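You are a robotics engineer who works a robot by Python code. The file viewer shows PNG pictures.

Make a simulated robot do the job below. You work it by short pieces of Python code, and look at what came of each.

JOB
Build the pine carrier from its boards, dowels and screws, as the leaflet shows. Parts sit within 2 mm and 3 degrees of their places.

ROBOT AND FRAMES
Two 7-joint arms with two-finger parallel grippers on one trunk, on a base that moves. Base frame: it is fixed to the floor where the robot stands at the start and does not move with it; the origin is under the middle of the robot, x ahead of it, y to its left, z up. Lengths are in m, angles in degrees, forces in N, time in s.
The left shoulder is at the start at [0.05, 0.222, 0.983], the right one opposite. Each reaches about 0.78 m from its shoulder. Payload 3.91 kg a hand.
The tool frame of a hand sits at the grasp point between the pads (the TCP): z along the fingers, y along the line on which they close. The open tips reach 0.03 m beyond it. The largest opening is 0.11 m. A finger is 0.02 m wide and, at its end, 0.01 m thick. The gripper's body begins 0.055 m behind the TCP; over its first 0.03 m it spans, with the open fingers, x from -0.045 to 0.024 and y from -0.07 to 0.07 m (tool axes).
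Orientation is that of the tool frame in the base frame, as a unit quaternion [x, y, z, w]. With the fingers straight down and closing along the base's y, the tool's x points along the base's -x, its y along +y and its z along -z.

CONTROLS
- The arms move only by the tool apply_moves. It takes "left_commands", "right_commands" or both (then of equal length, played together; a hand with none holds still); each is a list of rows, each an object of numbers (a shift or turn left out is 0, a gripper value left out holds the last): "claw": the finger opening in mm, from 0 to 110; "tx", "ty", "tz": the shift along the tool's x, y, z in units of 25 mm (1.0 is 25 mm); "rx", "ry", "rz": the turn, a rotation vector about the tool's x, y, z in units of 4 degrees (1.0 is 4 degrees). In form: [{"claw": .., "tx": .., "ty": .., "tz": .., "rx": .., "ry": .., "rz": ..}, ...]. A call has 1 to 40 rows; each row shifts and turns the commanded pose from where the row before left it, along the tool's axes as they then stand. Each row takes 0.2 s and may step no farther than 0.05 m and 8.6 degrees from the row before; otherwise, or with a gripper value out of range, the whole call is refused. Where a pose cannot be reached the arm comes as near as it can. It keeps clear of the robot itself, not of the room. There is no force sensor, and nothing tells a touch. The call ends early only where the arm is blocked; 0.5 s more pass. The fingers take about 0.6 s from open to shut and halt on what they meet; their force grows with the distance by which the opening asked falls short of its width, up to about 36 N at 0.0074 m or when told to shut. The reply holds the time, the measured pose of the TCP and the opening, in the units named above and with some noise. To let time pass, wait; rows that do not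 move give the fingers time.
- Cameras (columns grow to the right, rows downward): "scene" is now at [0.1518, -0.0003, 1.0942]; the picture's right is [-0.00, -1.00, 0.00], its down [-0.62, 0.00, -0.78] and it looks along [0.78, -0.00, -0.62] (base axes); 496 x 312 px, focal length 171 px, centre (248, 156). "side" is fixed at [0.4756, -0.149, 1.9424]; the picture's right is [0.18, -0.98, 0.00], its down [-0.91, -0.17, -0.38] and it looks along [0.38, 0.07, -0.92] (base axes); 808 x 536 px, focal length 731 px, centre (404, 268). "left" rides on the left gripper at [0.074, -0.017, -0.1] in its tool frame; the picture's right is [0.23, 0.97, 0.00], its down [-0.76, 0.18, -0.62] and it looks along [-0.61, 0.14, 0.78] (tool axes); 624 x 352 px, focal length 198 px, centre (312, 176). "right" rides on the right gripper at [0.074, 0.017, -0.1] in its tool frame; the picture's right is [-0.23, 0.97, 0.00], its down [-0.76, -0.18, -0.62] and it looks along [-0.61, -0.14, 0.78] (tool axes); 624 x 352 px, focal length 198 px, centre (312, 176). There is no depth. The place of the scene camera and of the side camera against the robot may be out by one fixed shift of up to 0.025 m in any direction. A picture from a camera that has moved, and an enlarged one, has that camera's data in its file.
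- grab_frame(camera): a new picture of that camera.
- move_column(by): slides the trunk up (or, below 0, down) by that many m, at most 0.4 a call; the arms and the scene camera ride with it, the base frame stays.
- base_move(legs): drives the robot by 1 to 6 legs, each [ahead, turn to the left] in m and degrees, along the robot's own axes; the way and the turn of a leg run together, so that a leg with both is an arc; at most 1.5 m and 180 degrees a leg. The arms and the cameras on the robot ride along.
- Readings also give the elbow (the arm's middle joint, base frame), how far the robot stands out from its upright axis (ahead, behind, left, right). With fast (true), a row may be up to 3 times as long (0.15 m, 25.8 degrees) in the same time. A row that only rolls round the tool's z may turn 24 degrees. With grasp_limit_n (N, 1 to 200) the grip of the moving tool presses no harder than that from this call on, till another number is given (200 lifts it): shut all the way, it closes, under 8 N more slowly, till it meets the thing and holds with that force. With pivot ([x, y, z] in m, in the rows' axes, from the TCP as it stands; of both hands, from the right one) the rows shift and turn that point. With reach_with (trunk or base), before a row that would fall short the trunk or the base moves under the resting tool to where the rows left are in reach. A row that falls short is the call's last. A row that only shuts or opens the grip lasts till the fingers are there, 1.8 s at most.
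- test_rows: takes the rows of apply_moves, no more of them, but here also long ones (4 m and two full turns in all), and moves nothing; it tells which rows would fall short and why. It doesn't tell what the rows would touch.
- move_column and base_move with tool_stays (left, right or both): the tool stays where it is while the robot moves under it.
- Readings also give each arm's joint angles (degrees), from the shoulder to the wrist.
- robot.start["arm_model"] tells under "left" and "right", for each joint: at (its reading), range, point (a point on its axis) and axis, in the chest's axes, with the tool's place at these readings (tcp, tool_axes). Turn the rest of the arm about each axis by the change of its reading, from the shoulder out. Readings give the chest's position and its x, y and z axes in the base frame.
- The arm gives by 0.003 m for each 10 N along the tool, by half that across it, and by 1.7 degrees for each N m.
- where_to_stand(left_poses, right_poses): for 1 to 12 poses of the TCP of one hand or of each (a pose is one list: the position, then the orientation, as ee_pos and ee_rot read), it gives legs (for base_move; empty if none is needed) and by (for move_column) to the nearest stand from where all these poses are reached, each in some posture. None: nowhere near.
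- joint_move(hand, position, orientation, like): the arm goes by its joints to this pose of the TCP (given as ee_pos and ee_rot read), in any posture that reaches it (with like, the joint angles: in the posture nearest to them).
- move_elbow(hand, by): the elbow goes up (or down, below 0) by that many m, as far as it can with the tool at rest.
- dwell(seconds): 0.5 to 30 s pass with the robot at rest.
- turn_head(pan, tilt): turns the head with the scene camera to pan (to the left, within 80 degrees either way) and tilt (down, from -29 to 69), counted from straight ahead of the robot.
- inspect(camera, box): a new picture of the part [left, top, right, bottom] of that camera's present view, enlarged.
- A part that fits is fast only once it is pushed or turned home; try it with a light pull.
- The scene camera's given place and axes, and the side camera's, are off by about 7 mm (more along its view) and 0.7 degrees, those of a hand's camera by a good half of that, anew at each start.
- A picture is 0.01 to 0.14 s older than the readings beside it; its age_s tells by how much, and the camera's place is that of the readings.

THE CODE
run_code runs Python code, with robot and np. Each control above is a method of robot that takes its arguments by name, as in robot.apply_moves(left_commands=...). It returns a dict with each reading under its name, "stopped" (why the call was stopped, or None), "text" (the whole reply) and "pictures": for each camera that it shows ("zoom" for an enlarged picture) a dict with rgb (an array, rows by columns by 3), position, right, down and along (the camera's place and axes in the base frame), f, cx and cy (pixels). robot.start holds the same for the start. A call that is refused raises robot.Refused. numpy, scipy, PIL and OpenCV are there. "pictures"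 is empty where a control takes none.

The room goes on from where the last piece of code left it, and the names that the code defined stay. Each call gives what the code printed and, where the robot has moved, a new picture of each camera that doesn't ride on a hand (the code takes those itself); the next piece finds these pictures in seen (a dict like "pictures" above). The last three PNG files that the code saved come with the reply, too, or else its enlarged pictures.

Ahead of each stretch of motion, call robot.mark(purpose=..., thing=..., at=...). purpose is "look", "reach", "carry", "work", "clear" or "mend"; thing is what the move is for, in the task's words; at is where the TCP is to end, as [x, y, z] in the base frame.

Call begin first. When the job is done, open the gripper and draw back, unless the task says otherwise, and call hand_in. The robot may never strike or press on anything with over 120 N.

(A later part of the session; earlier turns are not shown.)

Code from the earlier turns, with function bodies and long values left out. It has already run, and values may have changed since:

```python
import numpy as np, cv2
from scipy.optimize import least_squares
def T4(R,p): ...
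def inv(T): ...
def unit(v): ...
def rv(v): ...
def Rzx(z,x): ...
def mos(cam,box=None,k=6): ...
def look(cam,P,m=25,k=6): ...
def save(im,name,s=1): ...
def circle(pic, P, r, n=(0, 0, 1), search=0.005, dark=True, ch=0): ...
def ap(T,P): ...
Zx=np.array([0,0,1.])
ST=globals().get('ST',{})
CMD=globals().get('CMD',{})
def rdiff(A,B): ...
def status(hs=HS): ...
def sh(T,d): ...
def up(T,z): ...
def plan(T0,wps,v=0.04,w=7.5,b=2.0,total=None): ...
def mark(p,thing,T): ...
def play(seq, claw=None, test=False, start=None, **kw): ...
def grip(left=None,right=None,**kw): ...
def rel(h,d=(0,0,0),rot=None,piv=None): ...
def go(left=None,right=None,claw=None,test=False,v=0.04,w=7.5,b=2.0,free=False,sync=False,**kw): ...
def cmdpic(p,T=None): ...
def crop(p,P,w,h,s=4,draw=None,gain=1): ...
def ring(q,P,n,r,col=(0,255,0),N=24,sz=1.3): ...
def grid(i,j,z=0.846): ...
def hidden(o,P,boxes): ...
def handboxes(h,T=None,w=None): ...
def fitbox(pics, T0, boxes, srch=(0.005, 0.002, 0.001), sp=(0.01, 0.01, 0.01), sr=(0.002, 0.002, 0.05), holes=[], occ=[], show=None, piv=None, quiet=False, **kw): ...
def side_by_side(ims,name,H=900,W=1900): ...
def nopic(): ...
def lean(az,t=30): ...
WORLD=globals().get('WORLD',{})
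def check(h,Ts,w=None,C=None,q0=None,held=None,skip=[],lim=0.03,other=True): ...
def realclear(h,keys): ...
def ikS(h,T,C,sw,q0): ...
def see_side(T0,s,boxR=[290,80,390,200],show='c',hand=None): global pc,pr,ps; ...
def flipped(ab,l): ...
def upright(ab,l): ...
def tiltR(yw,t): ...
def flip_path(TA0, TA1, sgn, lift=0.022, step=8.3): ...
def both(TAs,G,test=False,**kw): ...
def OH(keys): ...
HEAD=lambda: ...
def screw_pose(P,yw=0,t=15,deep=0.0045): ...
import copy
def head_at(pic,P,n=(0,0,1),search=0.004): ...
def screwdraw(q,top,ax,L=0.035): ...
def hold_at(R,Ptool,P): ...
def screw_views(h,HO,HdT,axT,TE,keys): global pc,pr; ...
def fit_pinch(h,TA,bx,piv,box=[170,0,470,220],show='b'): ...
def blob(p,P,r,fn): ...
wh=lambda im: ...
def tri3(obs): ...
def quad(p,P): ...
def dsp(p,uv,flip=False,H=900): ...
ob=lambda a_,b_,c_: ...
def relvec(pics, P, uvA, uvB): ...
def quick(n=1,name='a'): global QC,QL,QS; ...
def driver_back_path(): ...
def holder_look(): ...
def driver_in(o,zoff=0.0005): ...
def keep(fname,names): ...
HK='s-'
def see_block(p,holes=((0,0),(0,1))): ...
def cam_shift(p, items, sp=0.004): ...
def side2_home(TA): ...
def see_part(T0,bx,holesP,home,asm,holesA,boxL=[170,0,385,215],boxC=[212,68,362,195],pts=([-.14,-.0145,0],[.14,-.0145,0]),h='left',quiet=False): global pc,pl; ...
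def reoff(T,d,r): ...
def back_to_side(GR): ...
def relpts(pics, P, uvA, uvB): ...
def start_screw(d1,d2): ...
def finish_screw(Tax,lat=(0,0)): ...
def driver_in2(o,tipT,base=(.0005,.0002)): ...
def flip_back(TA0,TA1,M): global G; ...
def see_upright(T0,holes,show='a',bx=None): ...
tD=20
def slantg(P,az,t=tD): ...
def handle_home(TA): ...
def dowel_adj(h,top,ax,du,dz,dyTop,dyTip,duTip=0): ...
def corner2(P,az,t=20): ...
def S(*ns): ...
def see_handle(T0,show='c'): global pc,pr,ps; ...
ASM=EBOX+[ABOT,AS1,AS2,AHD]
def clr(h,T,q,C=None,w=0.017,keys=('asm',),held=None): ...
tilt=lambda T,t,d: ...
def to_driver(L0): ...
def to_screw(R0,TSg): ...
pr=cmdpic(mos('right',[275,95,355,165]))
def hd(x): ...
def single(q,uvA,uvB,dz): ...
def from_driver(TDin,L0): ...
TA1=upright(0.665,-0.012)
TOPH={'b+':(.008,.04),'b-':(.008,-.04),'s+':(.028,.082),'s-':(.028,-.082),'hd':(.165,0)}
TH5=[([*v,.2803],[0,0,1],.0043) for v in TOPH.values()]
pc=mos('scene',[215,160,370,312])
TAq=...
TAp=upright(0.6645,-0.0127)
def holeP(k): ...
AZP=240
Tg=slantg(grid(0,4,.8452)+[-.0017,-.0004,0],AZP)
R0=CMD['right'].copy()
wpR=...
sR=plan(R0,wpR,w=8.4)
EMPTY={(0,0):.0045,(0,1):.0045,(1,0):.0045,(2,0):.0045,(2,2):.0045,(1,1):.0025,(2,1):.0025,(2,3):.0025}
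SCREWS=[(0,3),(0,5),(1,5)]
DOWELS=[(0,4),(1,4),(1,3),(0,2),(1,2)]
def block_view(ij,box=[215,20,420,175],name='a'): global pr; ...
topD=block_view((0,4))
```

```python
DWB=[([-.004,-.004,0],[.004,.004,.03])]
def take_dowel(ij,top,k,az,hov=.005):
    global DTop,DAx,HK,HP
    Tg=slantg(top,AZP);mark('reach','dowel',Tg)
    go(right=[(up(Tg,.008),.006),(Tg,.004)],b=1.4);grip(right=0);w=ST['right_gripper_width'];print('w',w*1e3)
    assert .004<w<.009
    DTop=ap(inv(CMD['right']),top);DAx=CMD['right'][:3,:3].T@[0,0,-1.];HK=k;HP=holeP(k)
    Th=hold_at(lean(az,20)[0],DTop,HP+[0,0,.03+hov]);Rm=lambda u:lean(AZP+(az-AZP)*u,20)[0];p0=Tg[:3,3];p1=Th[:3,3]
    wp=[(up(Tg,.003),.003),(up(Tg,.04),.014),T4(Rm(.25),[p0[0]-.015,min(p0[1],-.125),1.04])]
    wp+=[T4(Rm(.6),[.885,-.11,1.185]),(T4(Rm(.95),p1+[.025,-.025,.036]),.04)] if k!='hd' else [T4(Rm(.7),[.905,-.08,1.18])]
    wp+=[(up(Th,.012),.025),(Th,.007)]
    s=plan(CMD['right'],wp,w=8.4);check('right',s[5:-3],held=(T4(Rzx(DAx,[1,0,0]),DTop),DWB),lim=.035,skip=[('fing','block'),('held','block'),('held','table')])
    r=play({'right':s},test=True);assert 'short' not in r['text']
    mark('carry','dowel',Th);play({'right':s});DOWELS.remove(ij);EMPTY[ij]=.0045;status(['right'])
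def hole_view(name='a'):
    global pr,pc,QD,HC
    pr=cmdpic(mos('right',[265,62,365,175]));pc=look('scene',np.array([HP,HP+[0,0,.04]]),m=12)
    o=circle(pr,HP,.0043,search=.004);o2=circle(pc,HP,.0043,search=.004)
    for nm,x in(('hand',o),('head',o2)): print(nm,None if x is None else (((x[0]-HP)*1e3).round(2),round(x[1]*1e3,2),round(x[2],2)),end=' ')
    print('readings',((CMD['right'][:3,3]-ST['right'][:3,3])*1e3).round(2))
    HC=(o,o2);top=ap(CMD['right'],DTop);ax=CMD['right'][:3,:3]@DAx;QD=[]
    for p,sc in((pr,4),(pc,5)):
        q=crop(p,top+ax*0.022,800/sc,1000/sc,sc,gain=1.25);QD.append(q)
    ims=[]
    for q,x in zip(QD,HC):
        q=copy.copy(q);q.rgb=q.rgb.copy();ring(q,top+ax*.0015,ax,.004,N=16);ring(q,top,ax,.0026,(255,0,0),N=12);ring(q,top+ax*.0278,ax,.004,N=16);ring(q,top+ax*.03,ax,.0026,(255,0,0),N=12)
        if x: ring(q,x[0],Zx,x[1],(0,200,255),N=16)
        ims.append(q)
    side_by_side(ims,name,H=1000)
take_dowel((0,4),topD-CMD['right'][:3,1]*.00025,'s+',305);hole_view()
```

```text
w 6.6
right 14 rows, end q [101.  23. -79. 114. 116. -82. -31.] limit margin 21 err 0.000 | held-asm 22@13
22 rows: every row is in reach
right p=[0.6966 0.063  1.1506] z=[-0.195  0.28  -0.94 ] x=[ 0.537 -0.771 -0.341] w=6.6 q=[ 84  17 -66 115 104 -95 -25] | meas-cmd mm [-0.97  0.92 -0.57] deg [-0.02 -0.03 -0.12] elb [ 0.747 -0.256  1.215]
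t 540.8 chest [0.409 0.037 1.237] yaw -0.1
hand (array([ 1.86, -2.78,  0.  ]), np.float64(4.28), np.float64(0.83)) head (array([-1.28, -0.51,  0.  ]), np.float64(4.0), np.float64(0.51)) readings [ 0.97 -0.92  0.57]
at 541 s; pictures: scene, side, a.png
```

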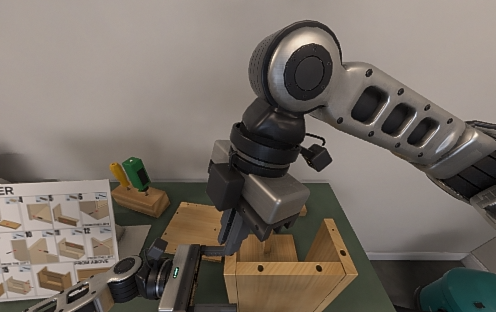

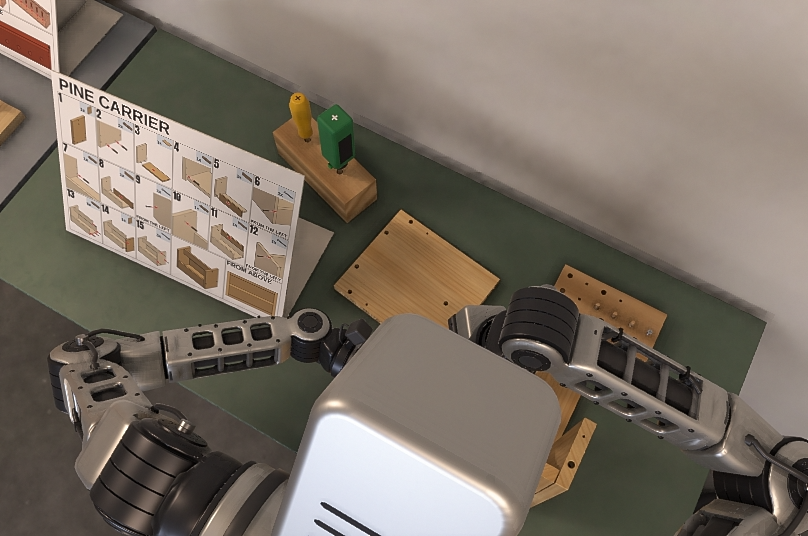

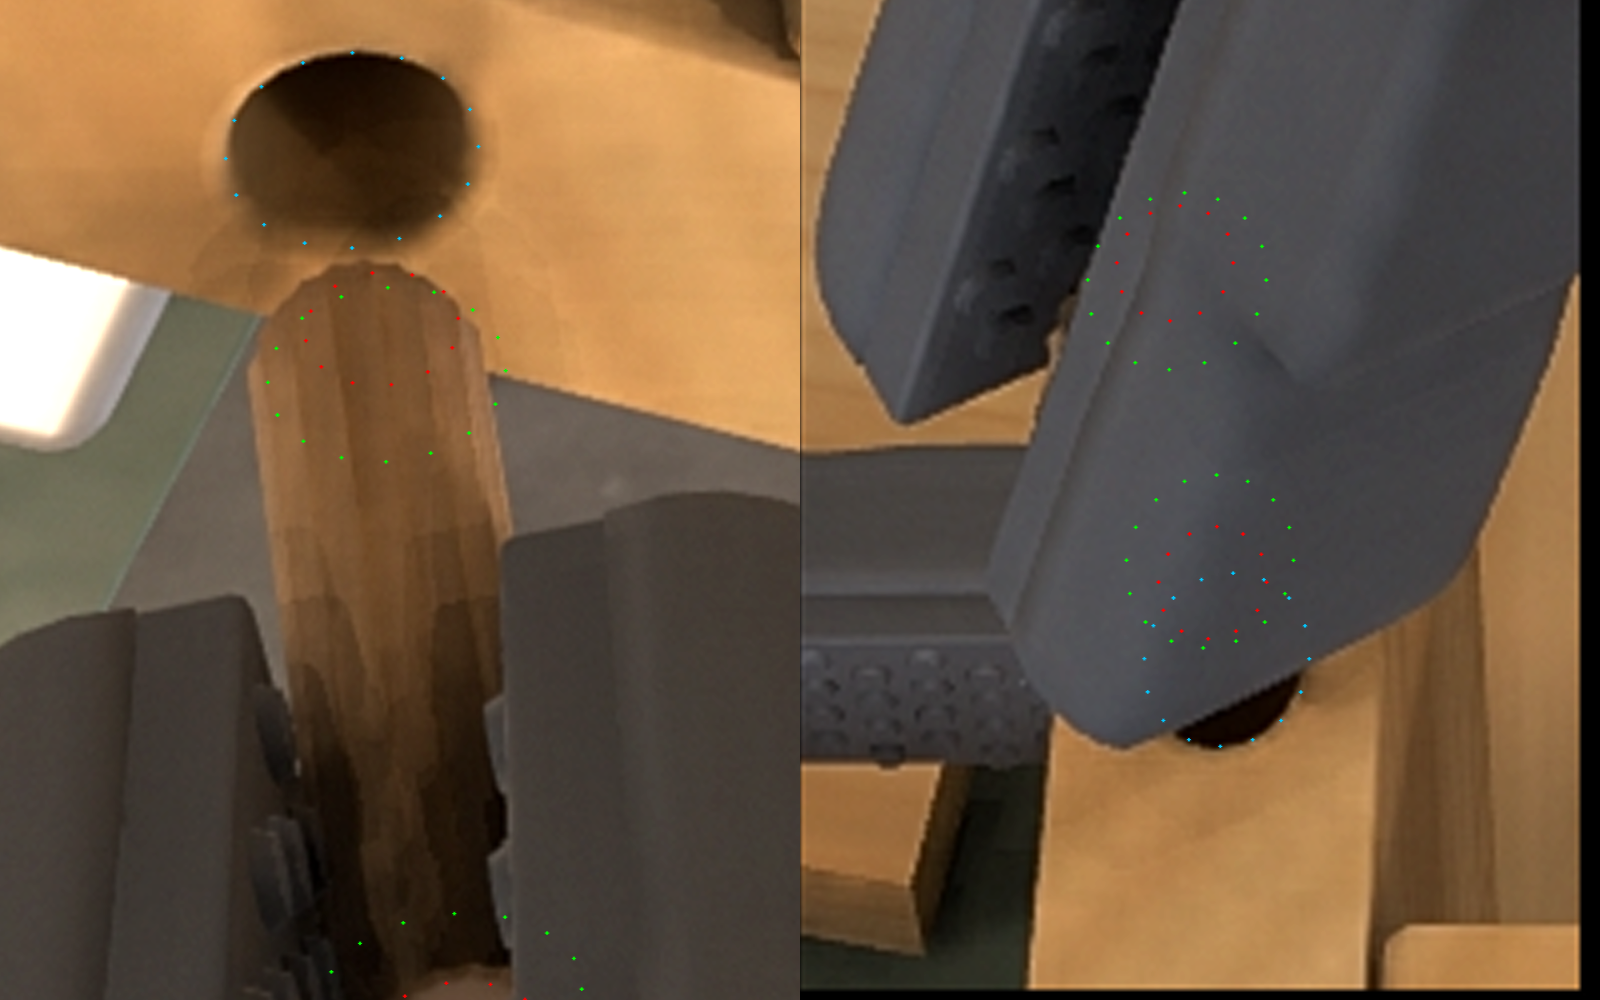

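```python
pw=cmdpic(mos('right',[130,0,520,200]))
occ=handboxes('right',CMD['right'])+handboxes('left')+[(CMD['right']@T4(Rzx(DAx,[1,0,0]),DTop),[-.005,-.005,0],[.005,.005,.031])]
TC=fitbox([pw],TAp,ASM,holes=TH5,occ=occ,srch=(0.005,0.002,0.001),sp=(.004,.004,.003),sr=(.005,.005,.008),piv=[*TOPH[HK],.2803],show='a');print((ap(TC,[*TOPH[HK],.2803])-HP)*1e3)
```

```text
box p [ 0.6667 -0.0172  0.8166] shift mm [ 1.75 -2.55 -0.42] rot [-0.38 -0.04  0.15] sd [0.05 0.06 0.09] [0.06 0.04 0.06] holes 2
    0y+z+:0.02(12) 0x-z+:-0.07(16) 0x+z+:0.26(15) 0x+y+:0.09(38) 0y-z+:0.45(14) 0x+y-:-0.01(25)
[ 1.7537 -2.5452 -0.4155]
at 541 s; pictures: a.png
```

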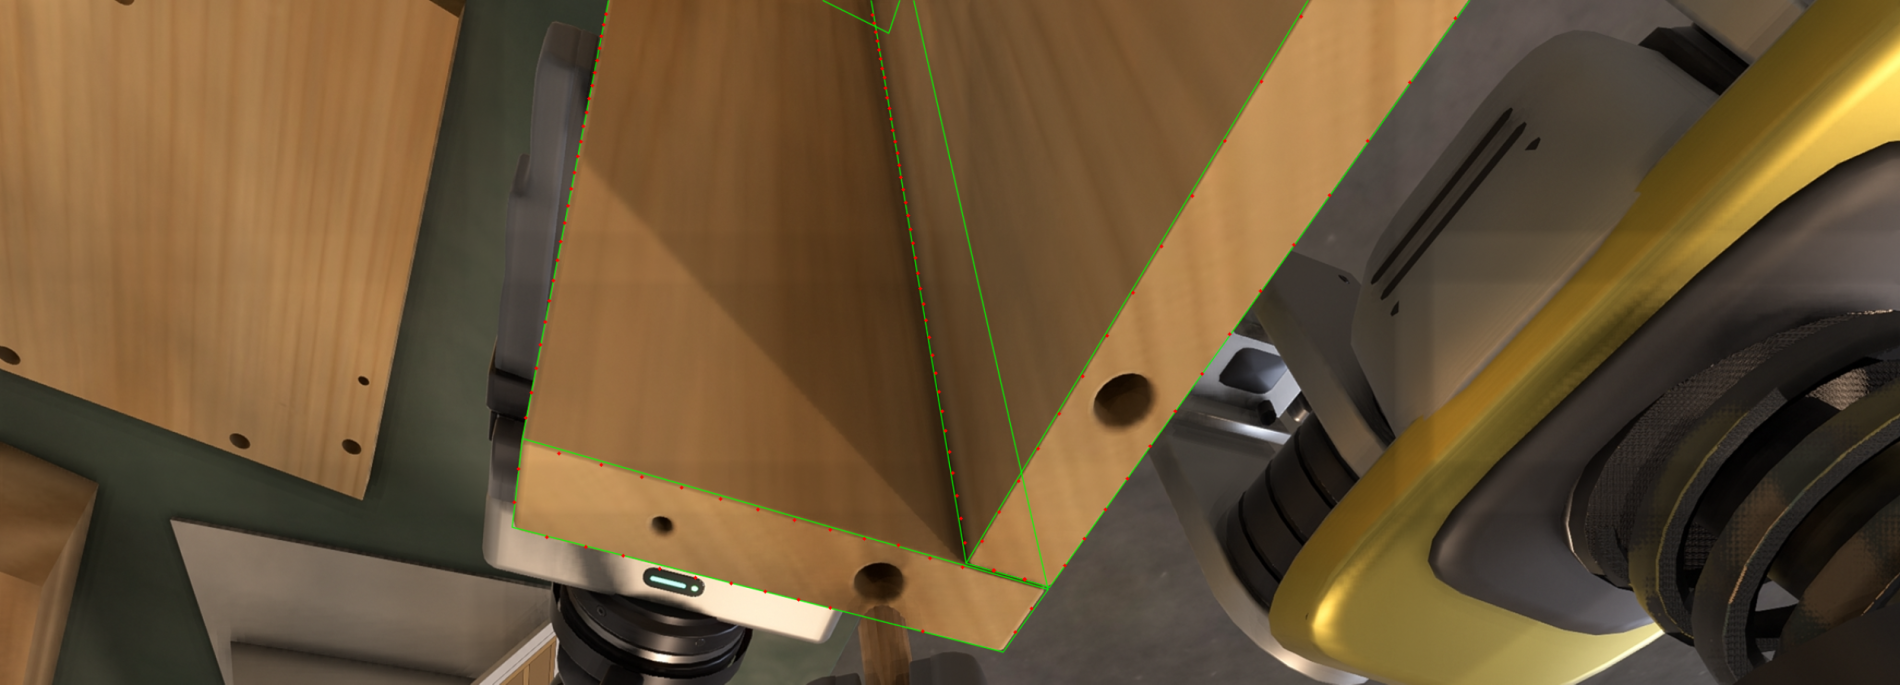

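```python
def push_dowel(Hc,du,dyTip,dyTop=0.,dz=0.,duTip=0.,depth=.0135):
    global Tin
    top=ap(CMD['right'],DTop);ax=CMD['right'][:3,:3]@DAx;t2,p2,a2,uu=dowel_adj('right',top,ax,du,dz,dyTop,dyTip,duTip)
    rot=np.degrees(np.cross(a2,-Zx))*.8;Tin=rel('right',Hc-p2,rot=rot,piv=p2);print('move',((Hc-p2)*1e3).round(2),rot.round(2))
    mark('work','dowel',up(Tin,-depth));go(right=[(up(Tin,.002),.0022),(up(Tin,-.003),.002),(up(Tin,-depth),.004)],b=1.3);status(['right'])
    pr=cmdpic(mos('right',[265,90,365,175]),ST['right']);q=crop(pr,HP+[0,0,.008],200,250,4,gain=1.25);save(q,'a',.8)
push_dowel(ap(TC,[*TOPH[HK],.2803]),.4,-.65)
```

```text
move [ 0.99 -2.59 -5.42] [-0.57  0.81  0.  ]
right p=[0.6989 0.0607 1.1385] z=[-0.205  0.276 -0.939] x=[ 0.539 -0.769 -0.344] w=6.6 q=[ 82  18 -67 115 102 -94 -27] | meas-cmd mm [-0.28  0.66  6.2 ] deg [ 0.37 -0.33  0.2 ] elb [ 0.743 -0.259  1.206]
t 542.9 chest [0.408 0.037 1.238] yaw -0.1
at 543 s; pictures: scene, side, a.png
```

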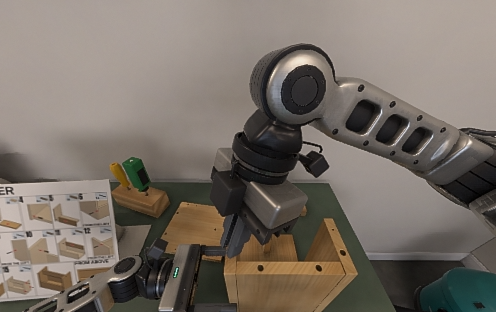

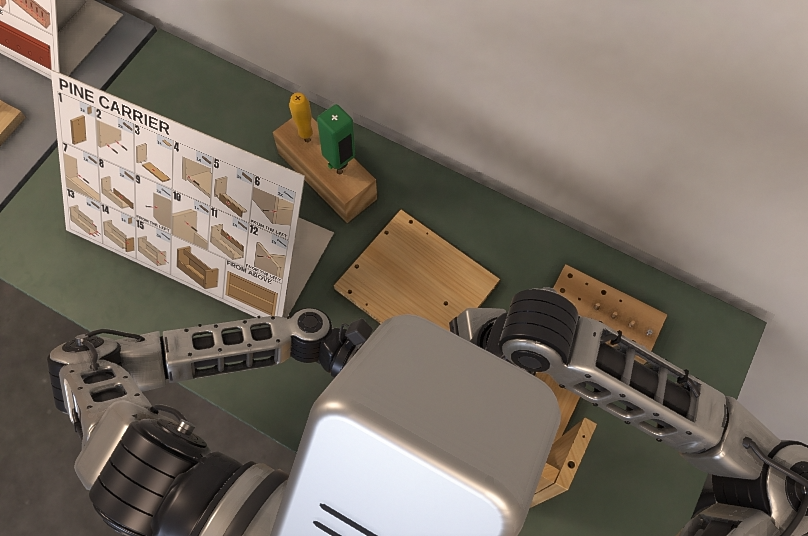

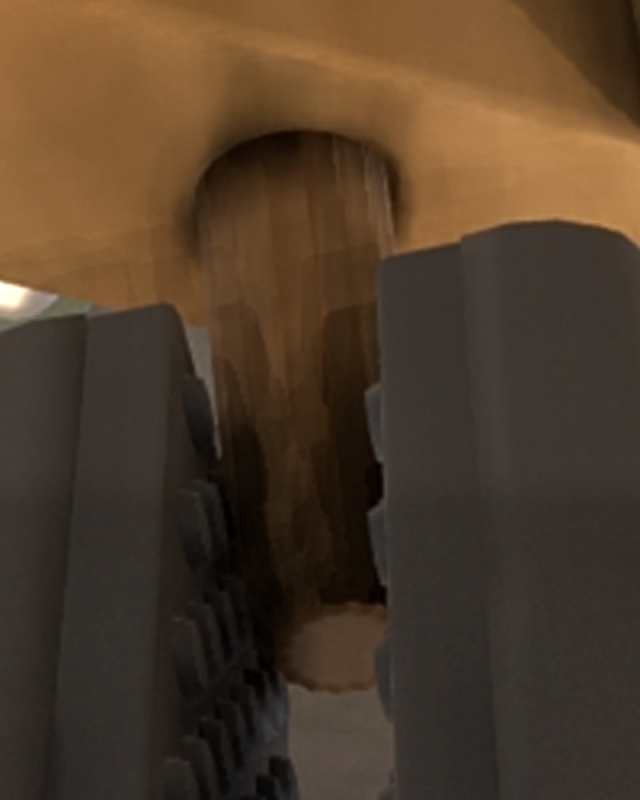

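```python
BSH=np.array([-.0018,-.0007,-.0005]);PLACED=[]
def next_dowel(ij,az):
    T0=CMD['right'];Tg=slantg(grid(*ij,.8452)+BSH,AZP);Rm=lambda u:lean(AZP+(az-AZP)*u,20)[0];p0=Tg[:3,3];p1=T0[:3,3]
    PLACED.append(HK);WORLD['dowels']=(TAp,[([TOPH[k][0]-.004,TOPH[k][1]-.004,.28],[TOPH[k][0]+.004,TOPH[k][1]+.004,.304]) for k in PLACED])
    wp=[(up(T0,.007),.004),(up(T0,.04),.014),T4(Rm(.9),p1+[.04,-.035,.062]),T4(Rm(.55),[.885,-.115,1.17]),T4(Rm(.25),[p0[0]-.015,min(p0[1],-.125),1.03]),up(Tg,.06),(up(Tg,.02),.016)]
    s=plan(T0,wp,w=8.4);check('right',s[4:],w=.016,lim=.035,skip=[('fing','block')])
    r=play({'right':s},test=True);assert 'short' not in r['text']
    mark('reach','dowel',Tg);play({'right':s},claw={'right':16});status(['right']);realclear('right',['asm'])
    return block_view(ij)
topD=next_dowel((1,4),305)
```

```text
right 19 rows, end q [ 63.  28. -72.  57.  79. -64. -36.] limit margin 25 err 0.000 | fing-dowels 20@0
23 rows: every row is in reach
right p=[ 0.9955 -0.1342  0.8855] z=[ 0.174  0.298 -0.939] x=[-0.464 -0.816 -0.345] w=16.3 q=[ 62  28 -70  58  77 -65 -36] | meas-cmd mm [2.02 0.05 1.45] deg [ 0.06 -0.27  0.27] elb [ 0.7   -0.305  1.115]
t 548.0 chest [0.41  0.038 1.238] yaw -0.1
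swivel -107 {'asm': 130}
used [(0, 0), (0, 1), (1, 1), (2, 3), (0, 4), ('s', (0, 3)), ('s', (0, 5)), ('s', (1, 5))] shift [-2.07 -0.65 -2.46] by readings [-2.02 -0.05 -1.45] res [[0.4, -0.8], [-0.0, -0.7], [0.6, 0.1], [0.7, 1.4], [-1.1, 0.4], [-1.7, -5.0], [-1.0, -4.0], [0.8, -3.1]]
at 548 s; pictures: scene, side, a.png
```

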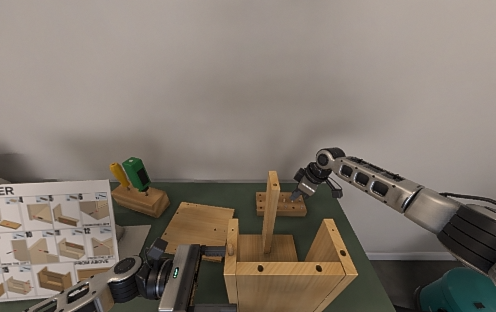

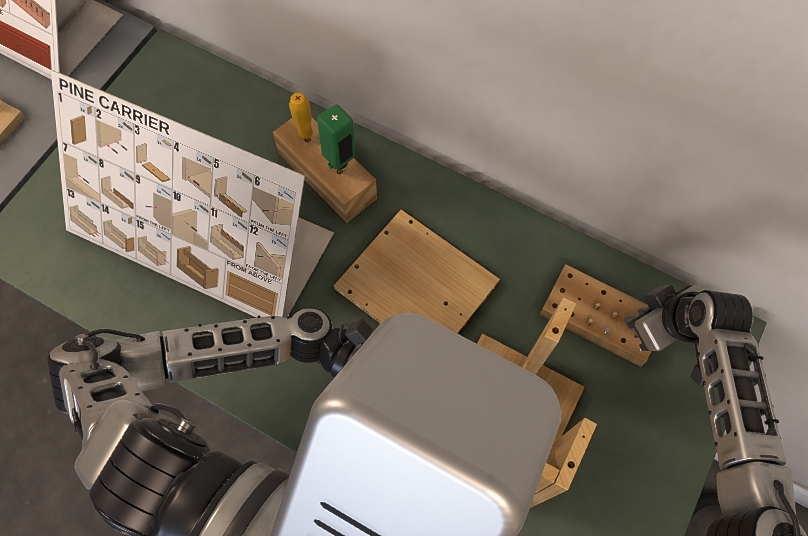

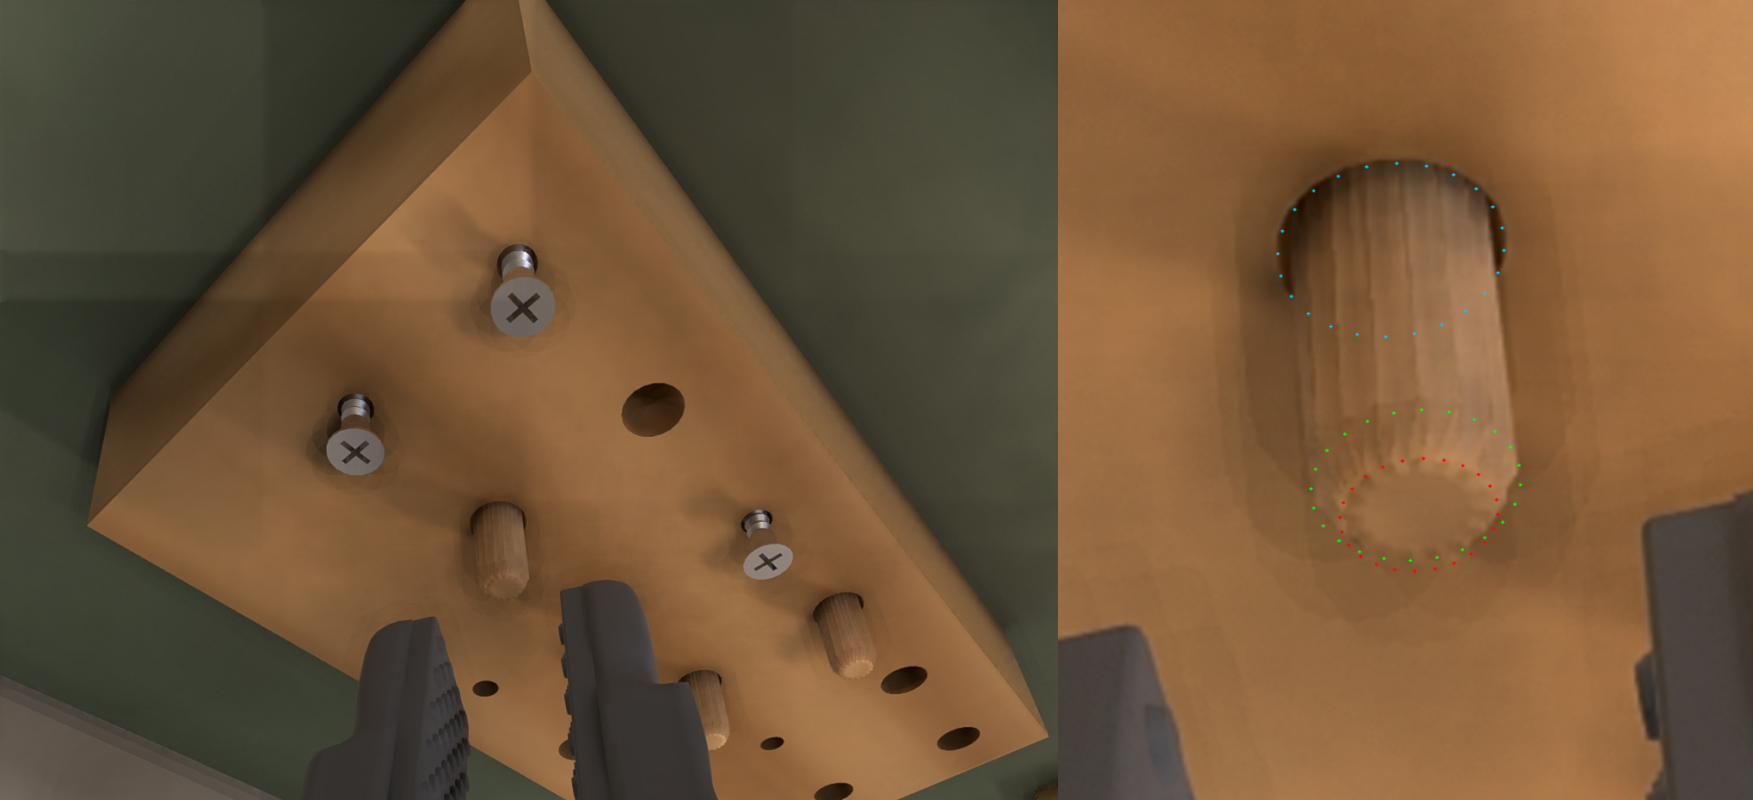

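```python
HOFF=np.array([.0012,-.0018,0])
def holeP(k): return ap(TAp,[*TOPH[k],.2803])+HOFF
def hole_view(name='a'):
    global pr,pc,QD,TC,HCc
    pr=cmdpic(mos('right',[150,0,520,180]));pc=look('scene',np.array([HP,HP+[0,0,.04]]),m=12)
    occ=handboxes('right',CMD['right'])+handboxes('left')+[(CMD['right']@T4(Rzx(DAx,[1,0,0]),DTop),[-.005,-.005,0],[.005,.005,.031])]+[(sh(TAp,HOFF),np.array(lo)-[.003,.003,0],np.array(hi)+.003) for lo,hi in WORLD['dowels'][1]]
    TC=fitbox([pr],sh(TAp,HOFF),ASM,holes=[([*TOPH[k],.2796],[0,0,1],.0043) for k in TOPH if k not in PLACED],occ=occ,srch=(0.005,0.002,0.001),sp=(.004,.004,.002),sr=(.005,.005,.008),piv=[*TOPH[HK],.2803],show='b')
    HCc=ap(TC,[*TOPH[HK],.2803]);print('hole off',((HCc-HP)*1e3).round(2),'readings',((CMD['right'][:3,3]-ST['right'][:3,3])*1e3).round(2))
    top=ap(CMD['right'],DTop);ax=CMD['right'][:3,:3]@DAx;QD=[];ims=[]
    for p,sc in((pr,4),(pc,5)):
        q=crop(p,top+ax*0.020,800/sc,1120/sc,sc,gain=1.25);QD.append(q);q=copy.copy(q);q.rgb=q.rgb.copy()
        ring(q,top,ax,.0026,(255,0,0),N=12);ring(q,top+ax*.0278,ax,.004,N=16);ring(q,top+ax*.03,ax,.0026,(255,0,0),N=12);ring(q,top+ax*.002,ax,.004,N=16)
        ring(q,HCc if p is pr else HP-HOFF,Zx,.005,(0,200,255),N=16);ims.append(q)
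    side_by_side(ims,name,H=1120)
take_dowel((1,4),topD,'b+',300);hole_view()
```

```text
w 6.5
right 15 rows, end q [102.  32. -78. 124. 117. -81. -26.] limit margin 20 err 0.000 | held-asm 21@14
23 rows: every row is in reach
right p=[0.6785 0.019  1.1499] z=[-0.172  0.298 -0.939] x=[ 0.475 -0.81  -0.344] w=6.5 q=[ 84  26 -63 125 107 -94 -20] | meas-cmd mm [ 0.45  1.04 -1.29] deg [ 0.16 -0.03  0.38] elb [ 0.734 -0.299  1.21 ]
t 555.0 chest [0.41  0.038 1.232] yaw -0.1
box p [ 0.6649 -0.0171  0.8173] shift mm [-0.19 -1.77  0.7 ] rot [-0.17  0.1  -0.2 ] sd [0.04 0.18 0.14] [0.04 0.02 0.05] holes 0
    0y+z+:-0.09(17) 0x-z+:-0.15(15) 0x+z-:-0.09(4) 0x+z+:0.17(18) 0x+y+:0.05(44) 0y-z-:0.27(12) 0y-z+:0.27(11) 0x+y-:-0.03(46)
hole off [-0.19 -1.77  0.7 ] readings [-0.45 -1.04  1.29]
at 555 s; pictures: scene, side, b.png, a.png
```

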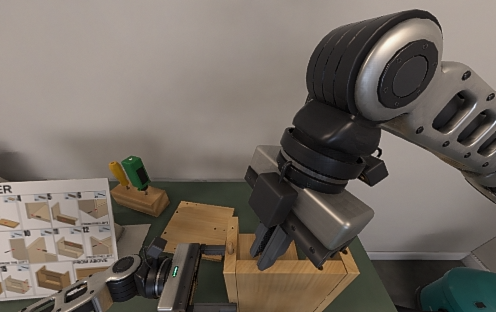

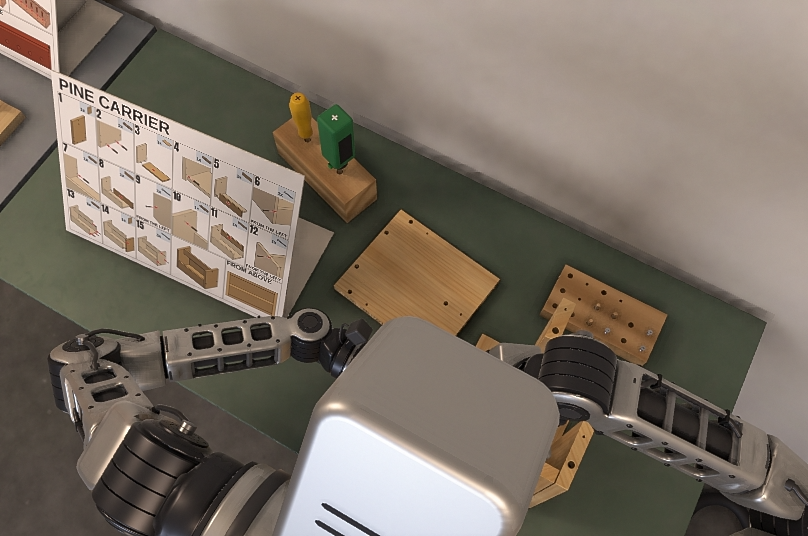

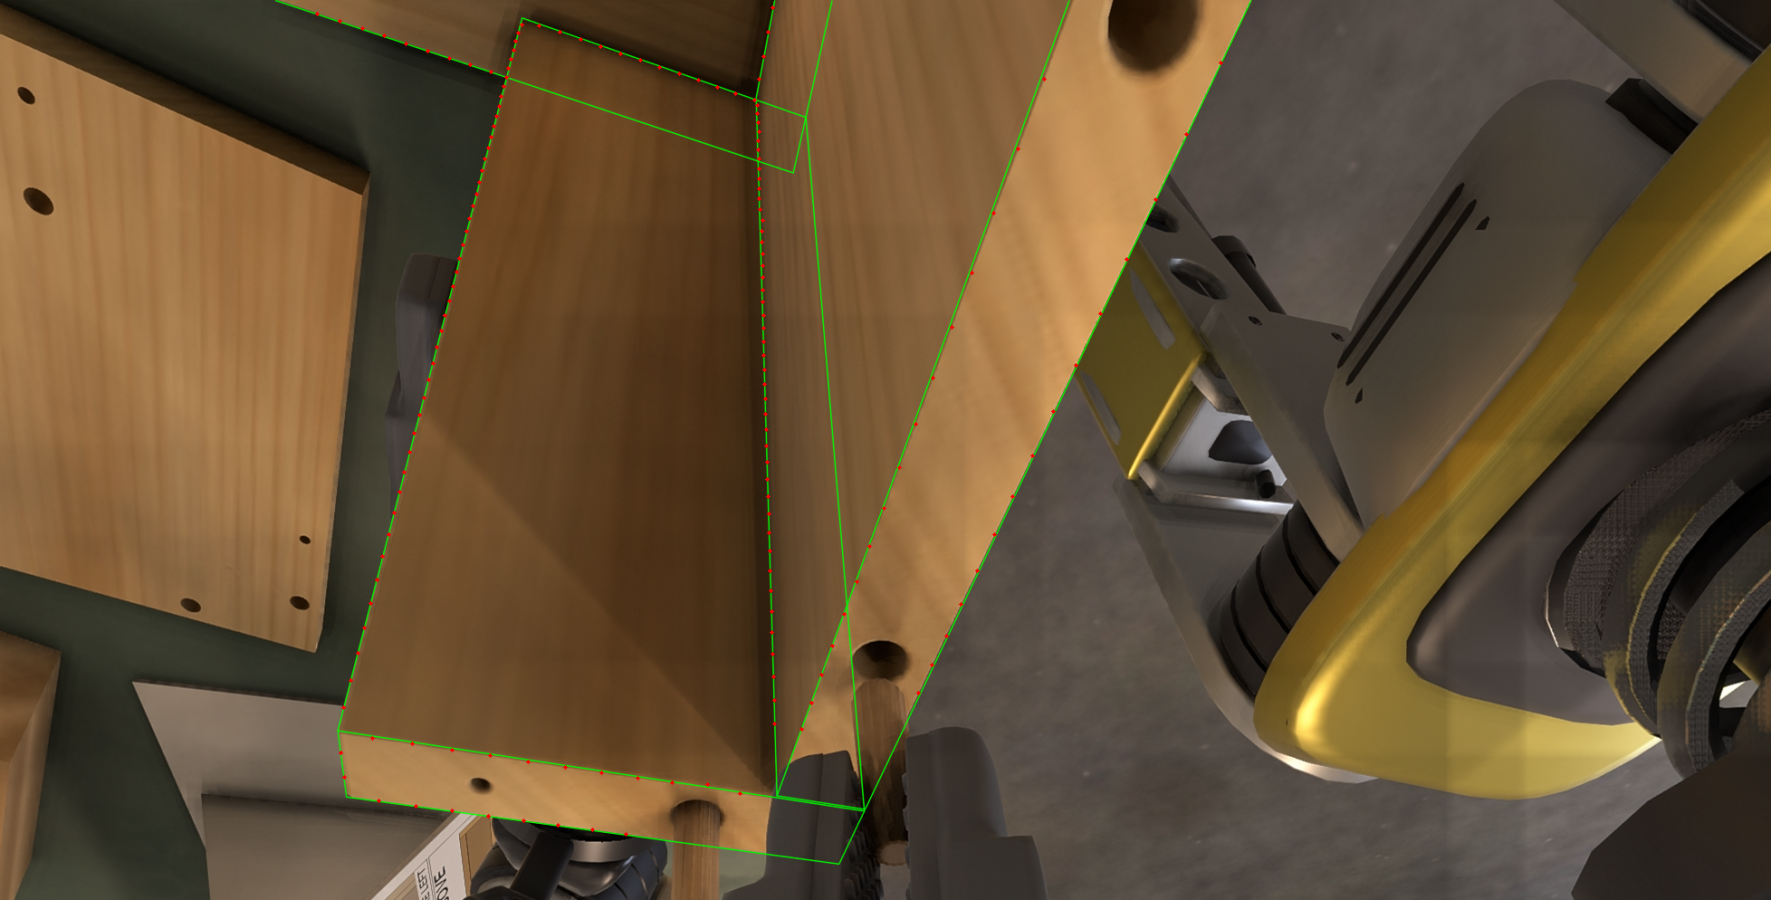

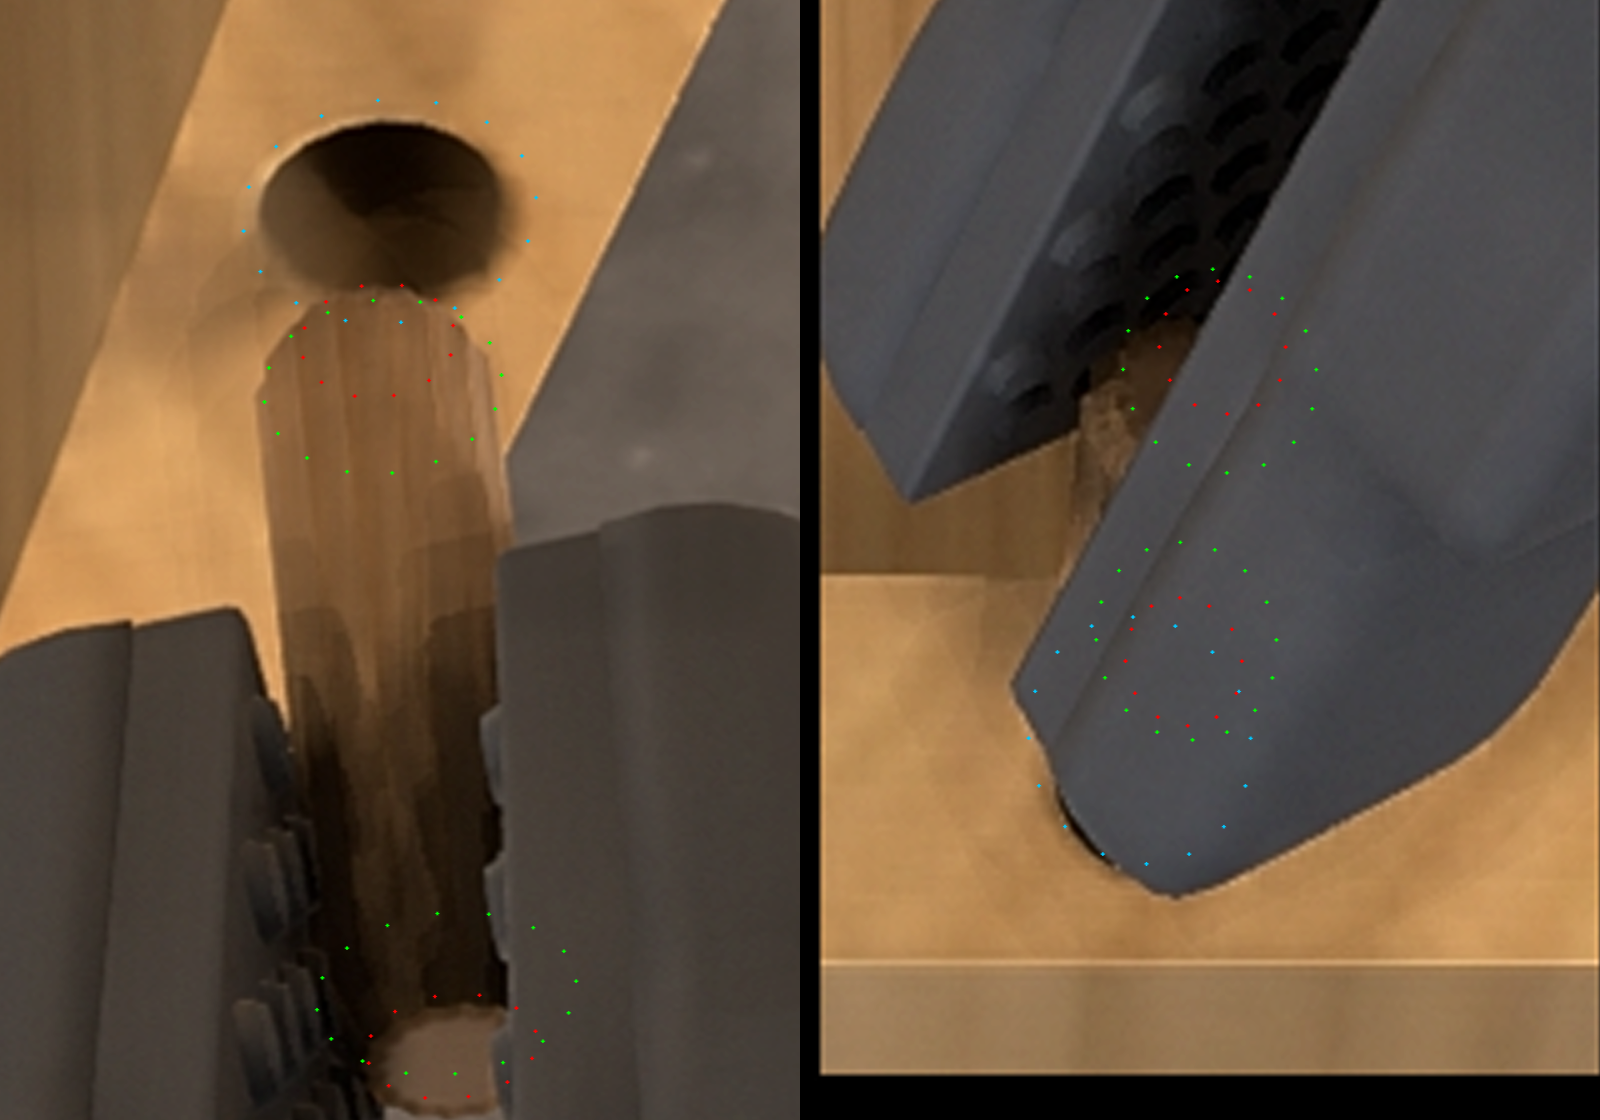

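```python
def adjH(dy,du): R_=CMD['right'][:3,:3];return HCc+R_[:,1]*dy*1e-3+unit(R_[:,0]*[1,1,0])*du*1e-3
def entered():
    d=(ST['right'][2,3]-CMD['right'][2,3])*1e3;print('lag',d);return d<8.5
push_dowel(adjH(-.3,-.35),-.4,-.2,dyTop=.3,duTip=.25)
import shutil;shutil.copy('a.png','b.png')
if entered(): topD=next_dowel((1,3),300)
```

```text
move [-0.2  -1.55 -4.3 ] [-0.05  0.85  0.  ]
right p=[0.6781 0.0181 1.1371] z=[-0.179  0.301 -0.937] x=[ 0.472 -0.809 -0.35 ] w=6.5 q=[ 82  27 -64 126 105 -93 -20] | meas-cmd mm [-0.47  1.69  3.72] deg [ 0.43 -0.49  0.33] elb [ 0.73  -0.305  1.205]
t 557.0 chest [0.41  0.038 1.233] yaw -0.1
lag 3.723515188126303
right 18 rows, end q [ 64.  25. -74.  58.  78. -64. -32.] limit margin 21 err 0.000 | fing-dowels 24@0
22 rows: every row is in reach
right p=[ 0.9955 -0.1039  0.8834] z=[ 0.176  0.295 -0.939] x=[-0.464 -0.816 -0.344] w=16.4 q=[ 62  24 -72  58  76 -64 -32] | meas-cmd mm [ 1.81  0.36 -0.72] deg [-0.09 -0.37  0.23] elb [ 0.709 -0.29   1.113]
t 561.6 chest [0.41  0.037 1.235] yaw -0.1
swivel -107 {'asm': 114}
used [(0, 0), (0, 1), (1, 0), (0, 4), (1, 4), ('s', (0, 3)), ('s', (0, 5)), ('s', (1, 5))] shift [-2.9  -1.41 -0.06] by readings [-1.81 -0.36  0.72] res [[0.5, -1.2], [0.3, -1.0], [0.9, -0.0], [-0.8, 0.5], [-0.3, 1.5], [-0.8, -5.1], [0.2, -2.9], [0.9, -1.7]]
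at 562 s; pictures: scene, side, b.png, a.png
```

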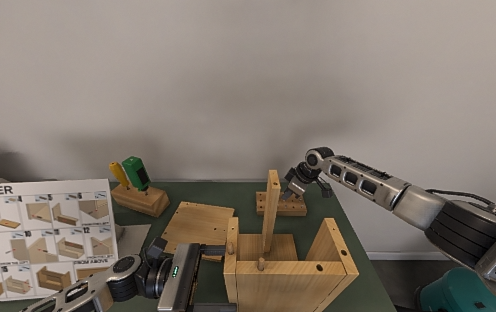

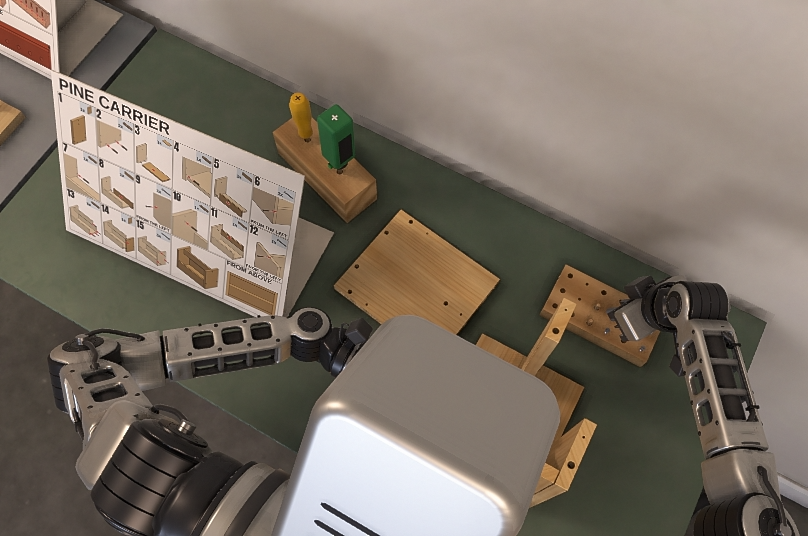

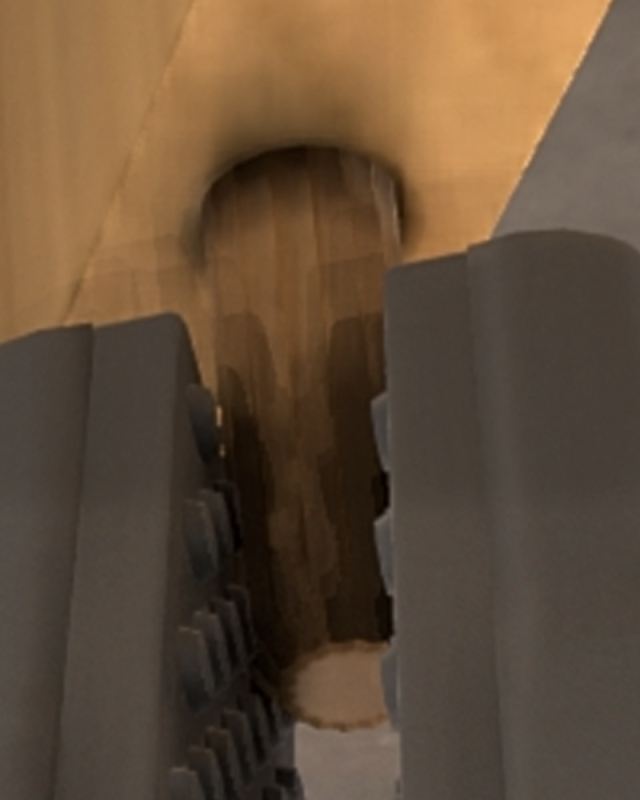

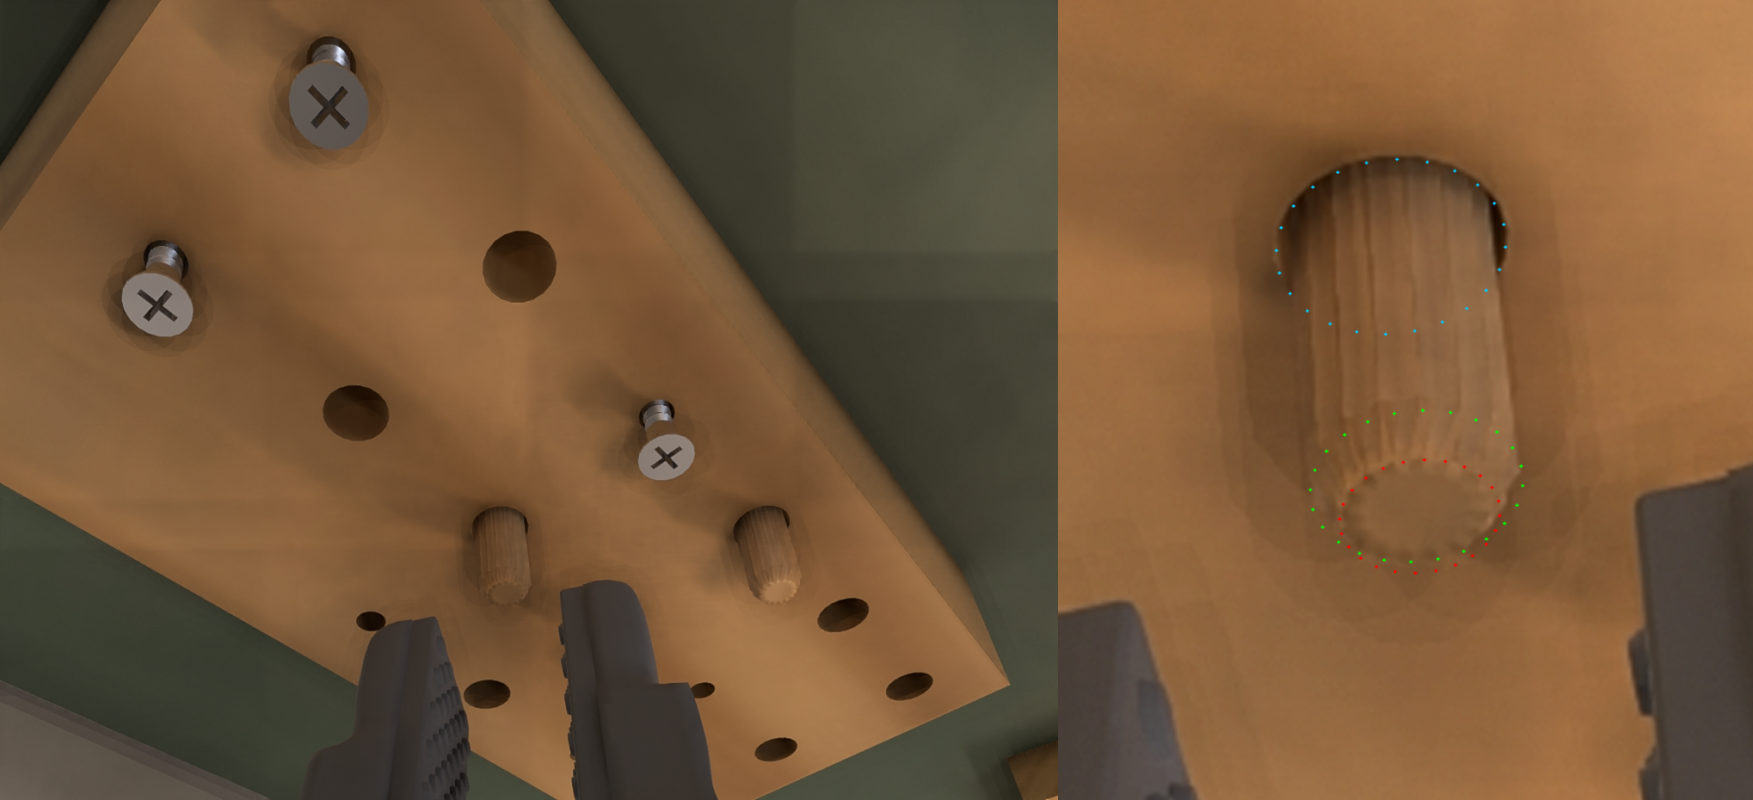

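```python
HOFF=np.array([.001,-.003,0])
take_dowel((1,3),topD,'b-',275);hole_view()
```

```text
w 6.4
right 14 rows, end q [103.  54. -76. 136. 117. -81.  -9.] limit margin 8 err 0.000 | held-asm 21@13
22 rows: every row is in reach
right p=[ 0.6748 -0.0629  1.1507] z=[-0.027  0.337 -0.941] x=[ 0.088 -0.937 -0.338] w=6.4 q=[ 82  47 -57 138 108 -92  -2] | meas-cmd mm [ 0.55  1.49 -0.48] deg [-0.23 -0.27  0.27] elb [ 0.672 -0.393  1.217]
t 568.8 chest [0.41  0.037 1.234] yaw -0.1
box p [ 0.6632 -0.0138  0.8175] shift mm [-0.68 -1.49  0.4 ] rot [ 0.69  0.36 -0.15] sd [0.03 0.07 0.09] [0.03 0.02 0.02] holes 3
    0x+z+:0.16(20) 0x-z+:-0.02(11) 0x-y-:-0.11(17) 0x+y-:-0.07(87) 0y-z+:0.15(17) 0y+z+:-0.38(19) 0y-z-:0.09(2) 0x-y+:0.92(11)
hole off [-0.68 -1.49  0.4 ] readings [-0.55 -1.49  0.48]
at 569 s; pictures: scene, side, b.png, a.png
```

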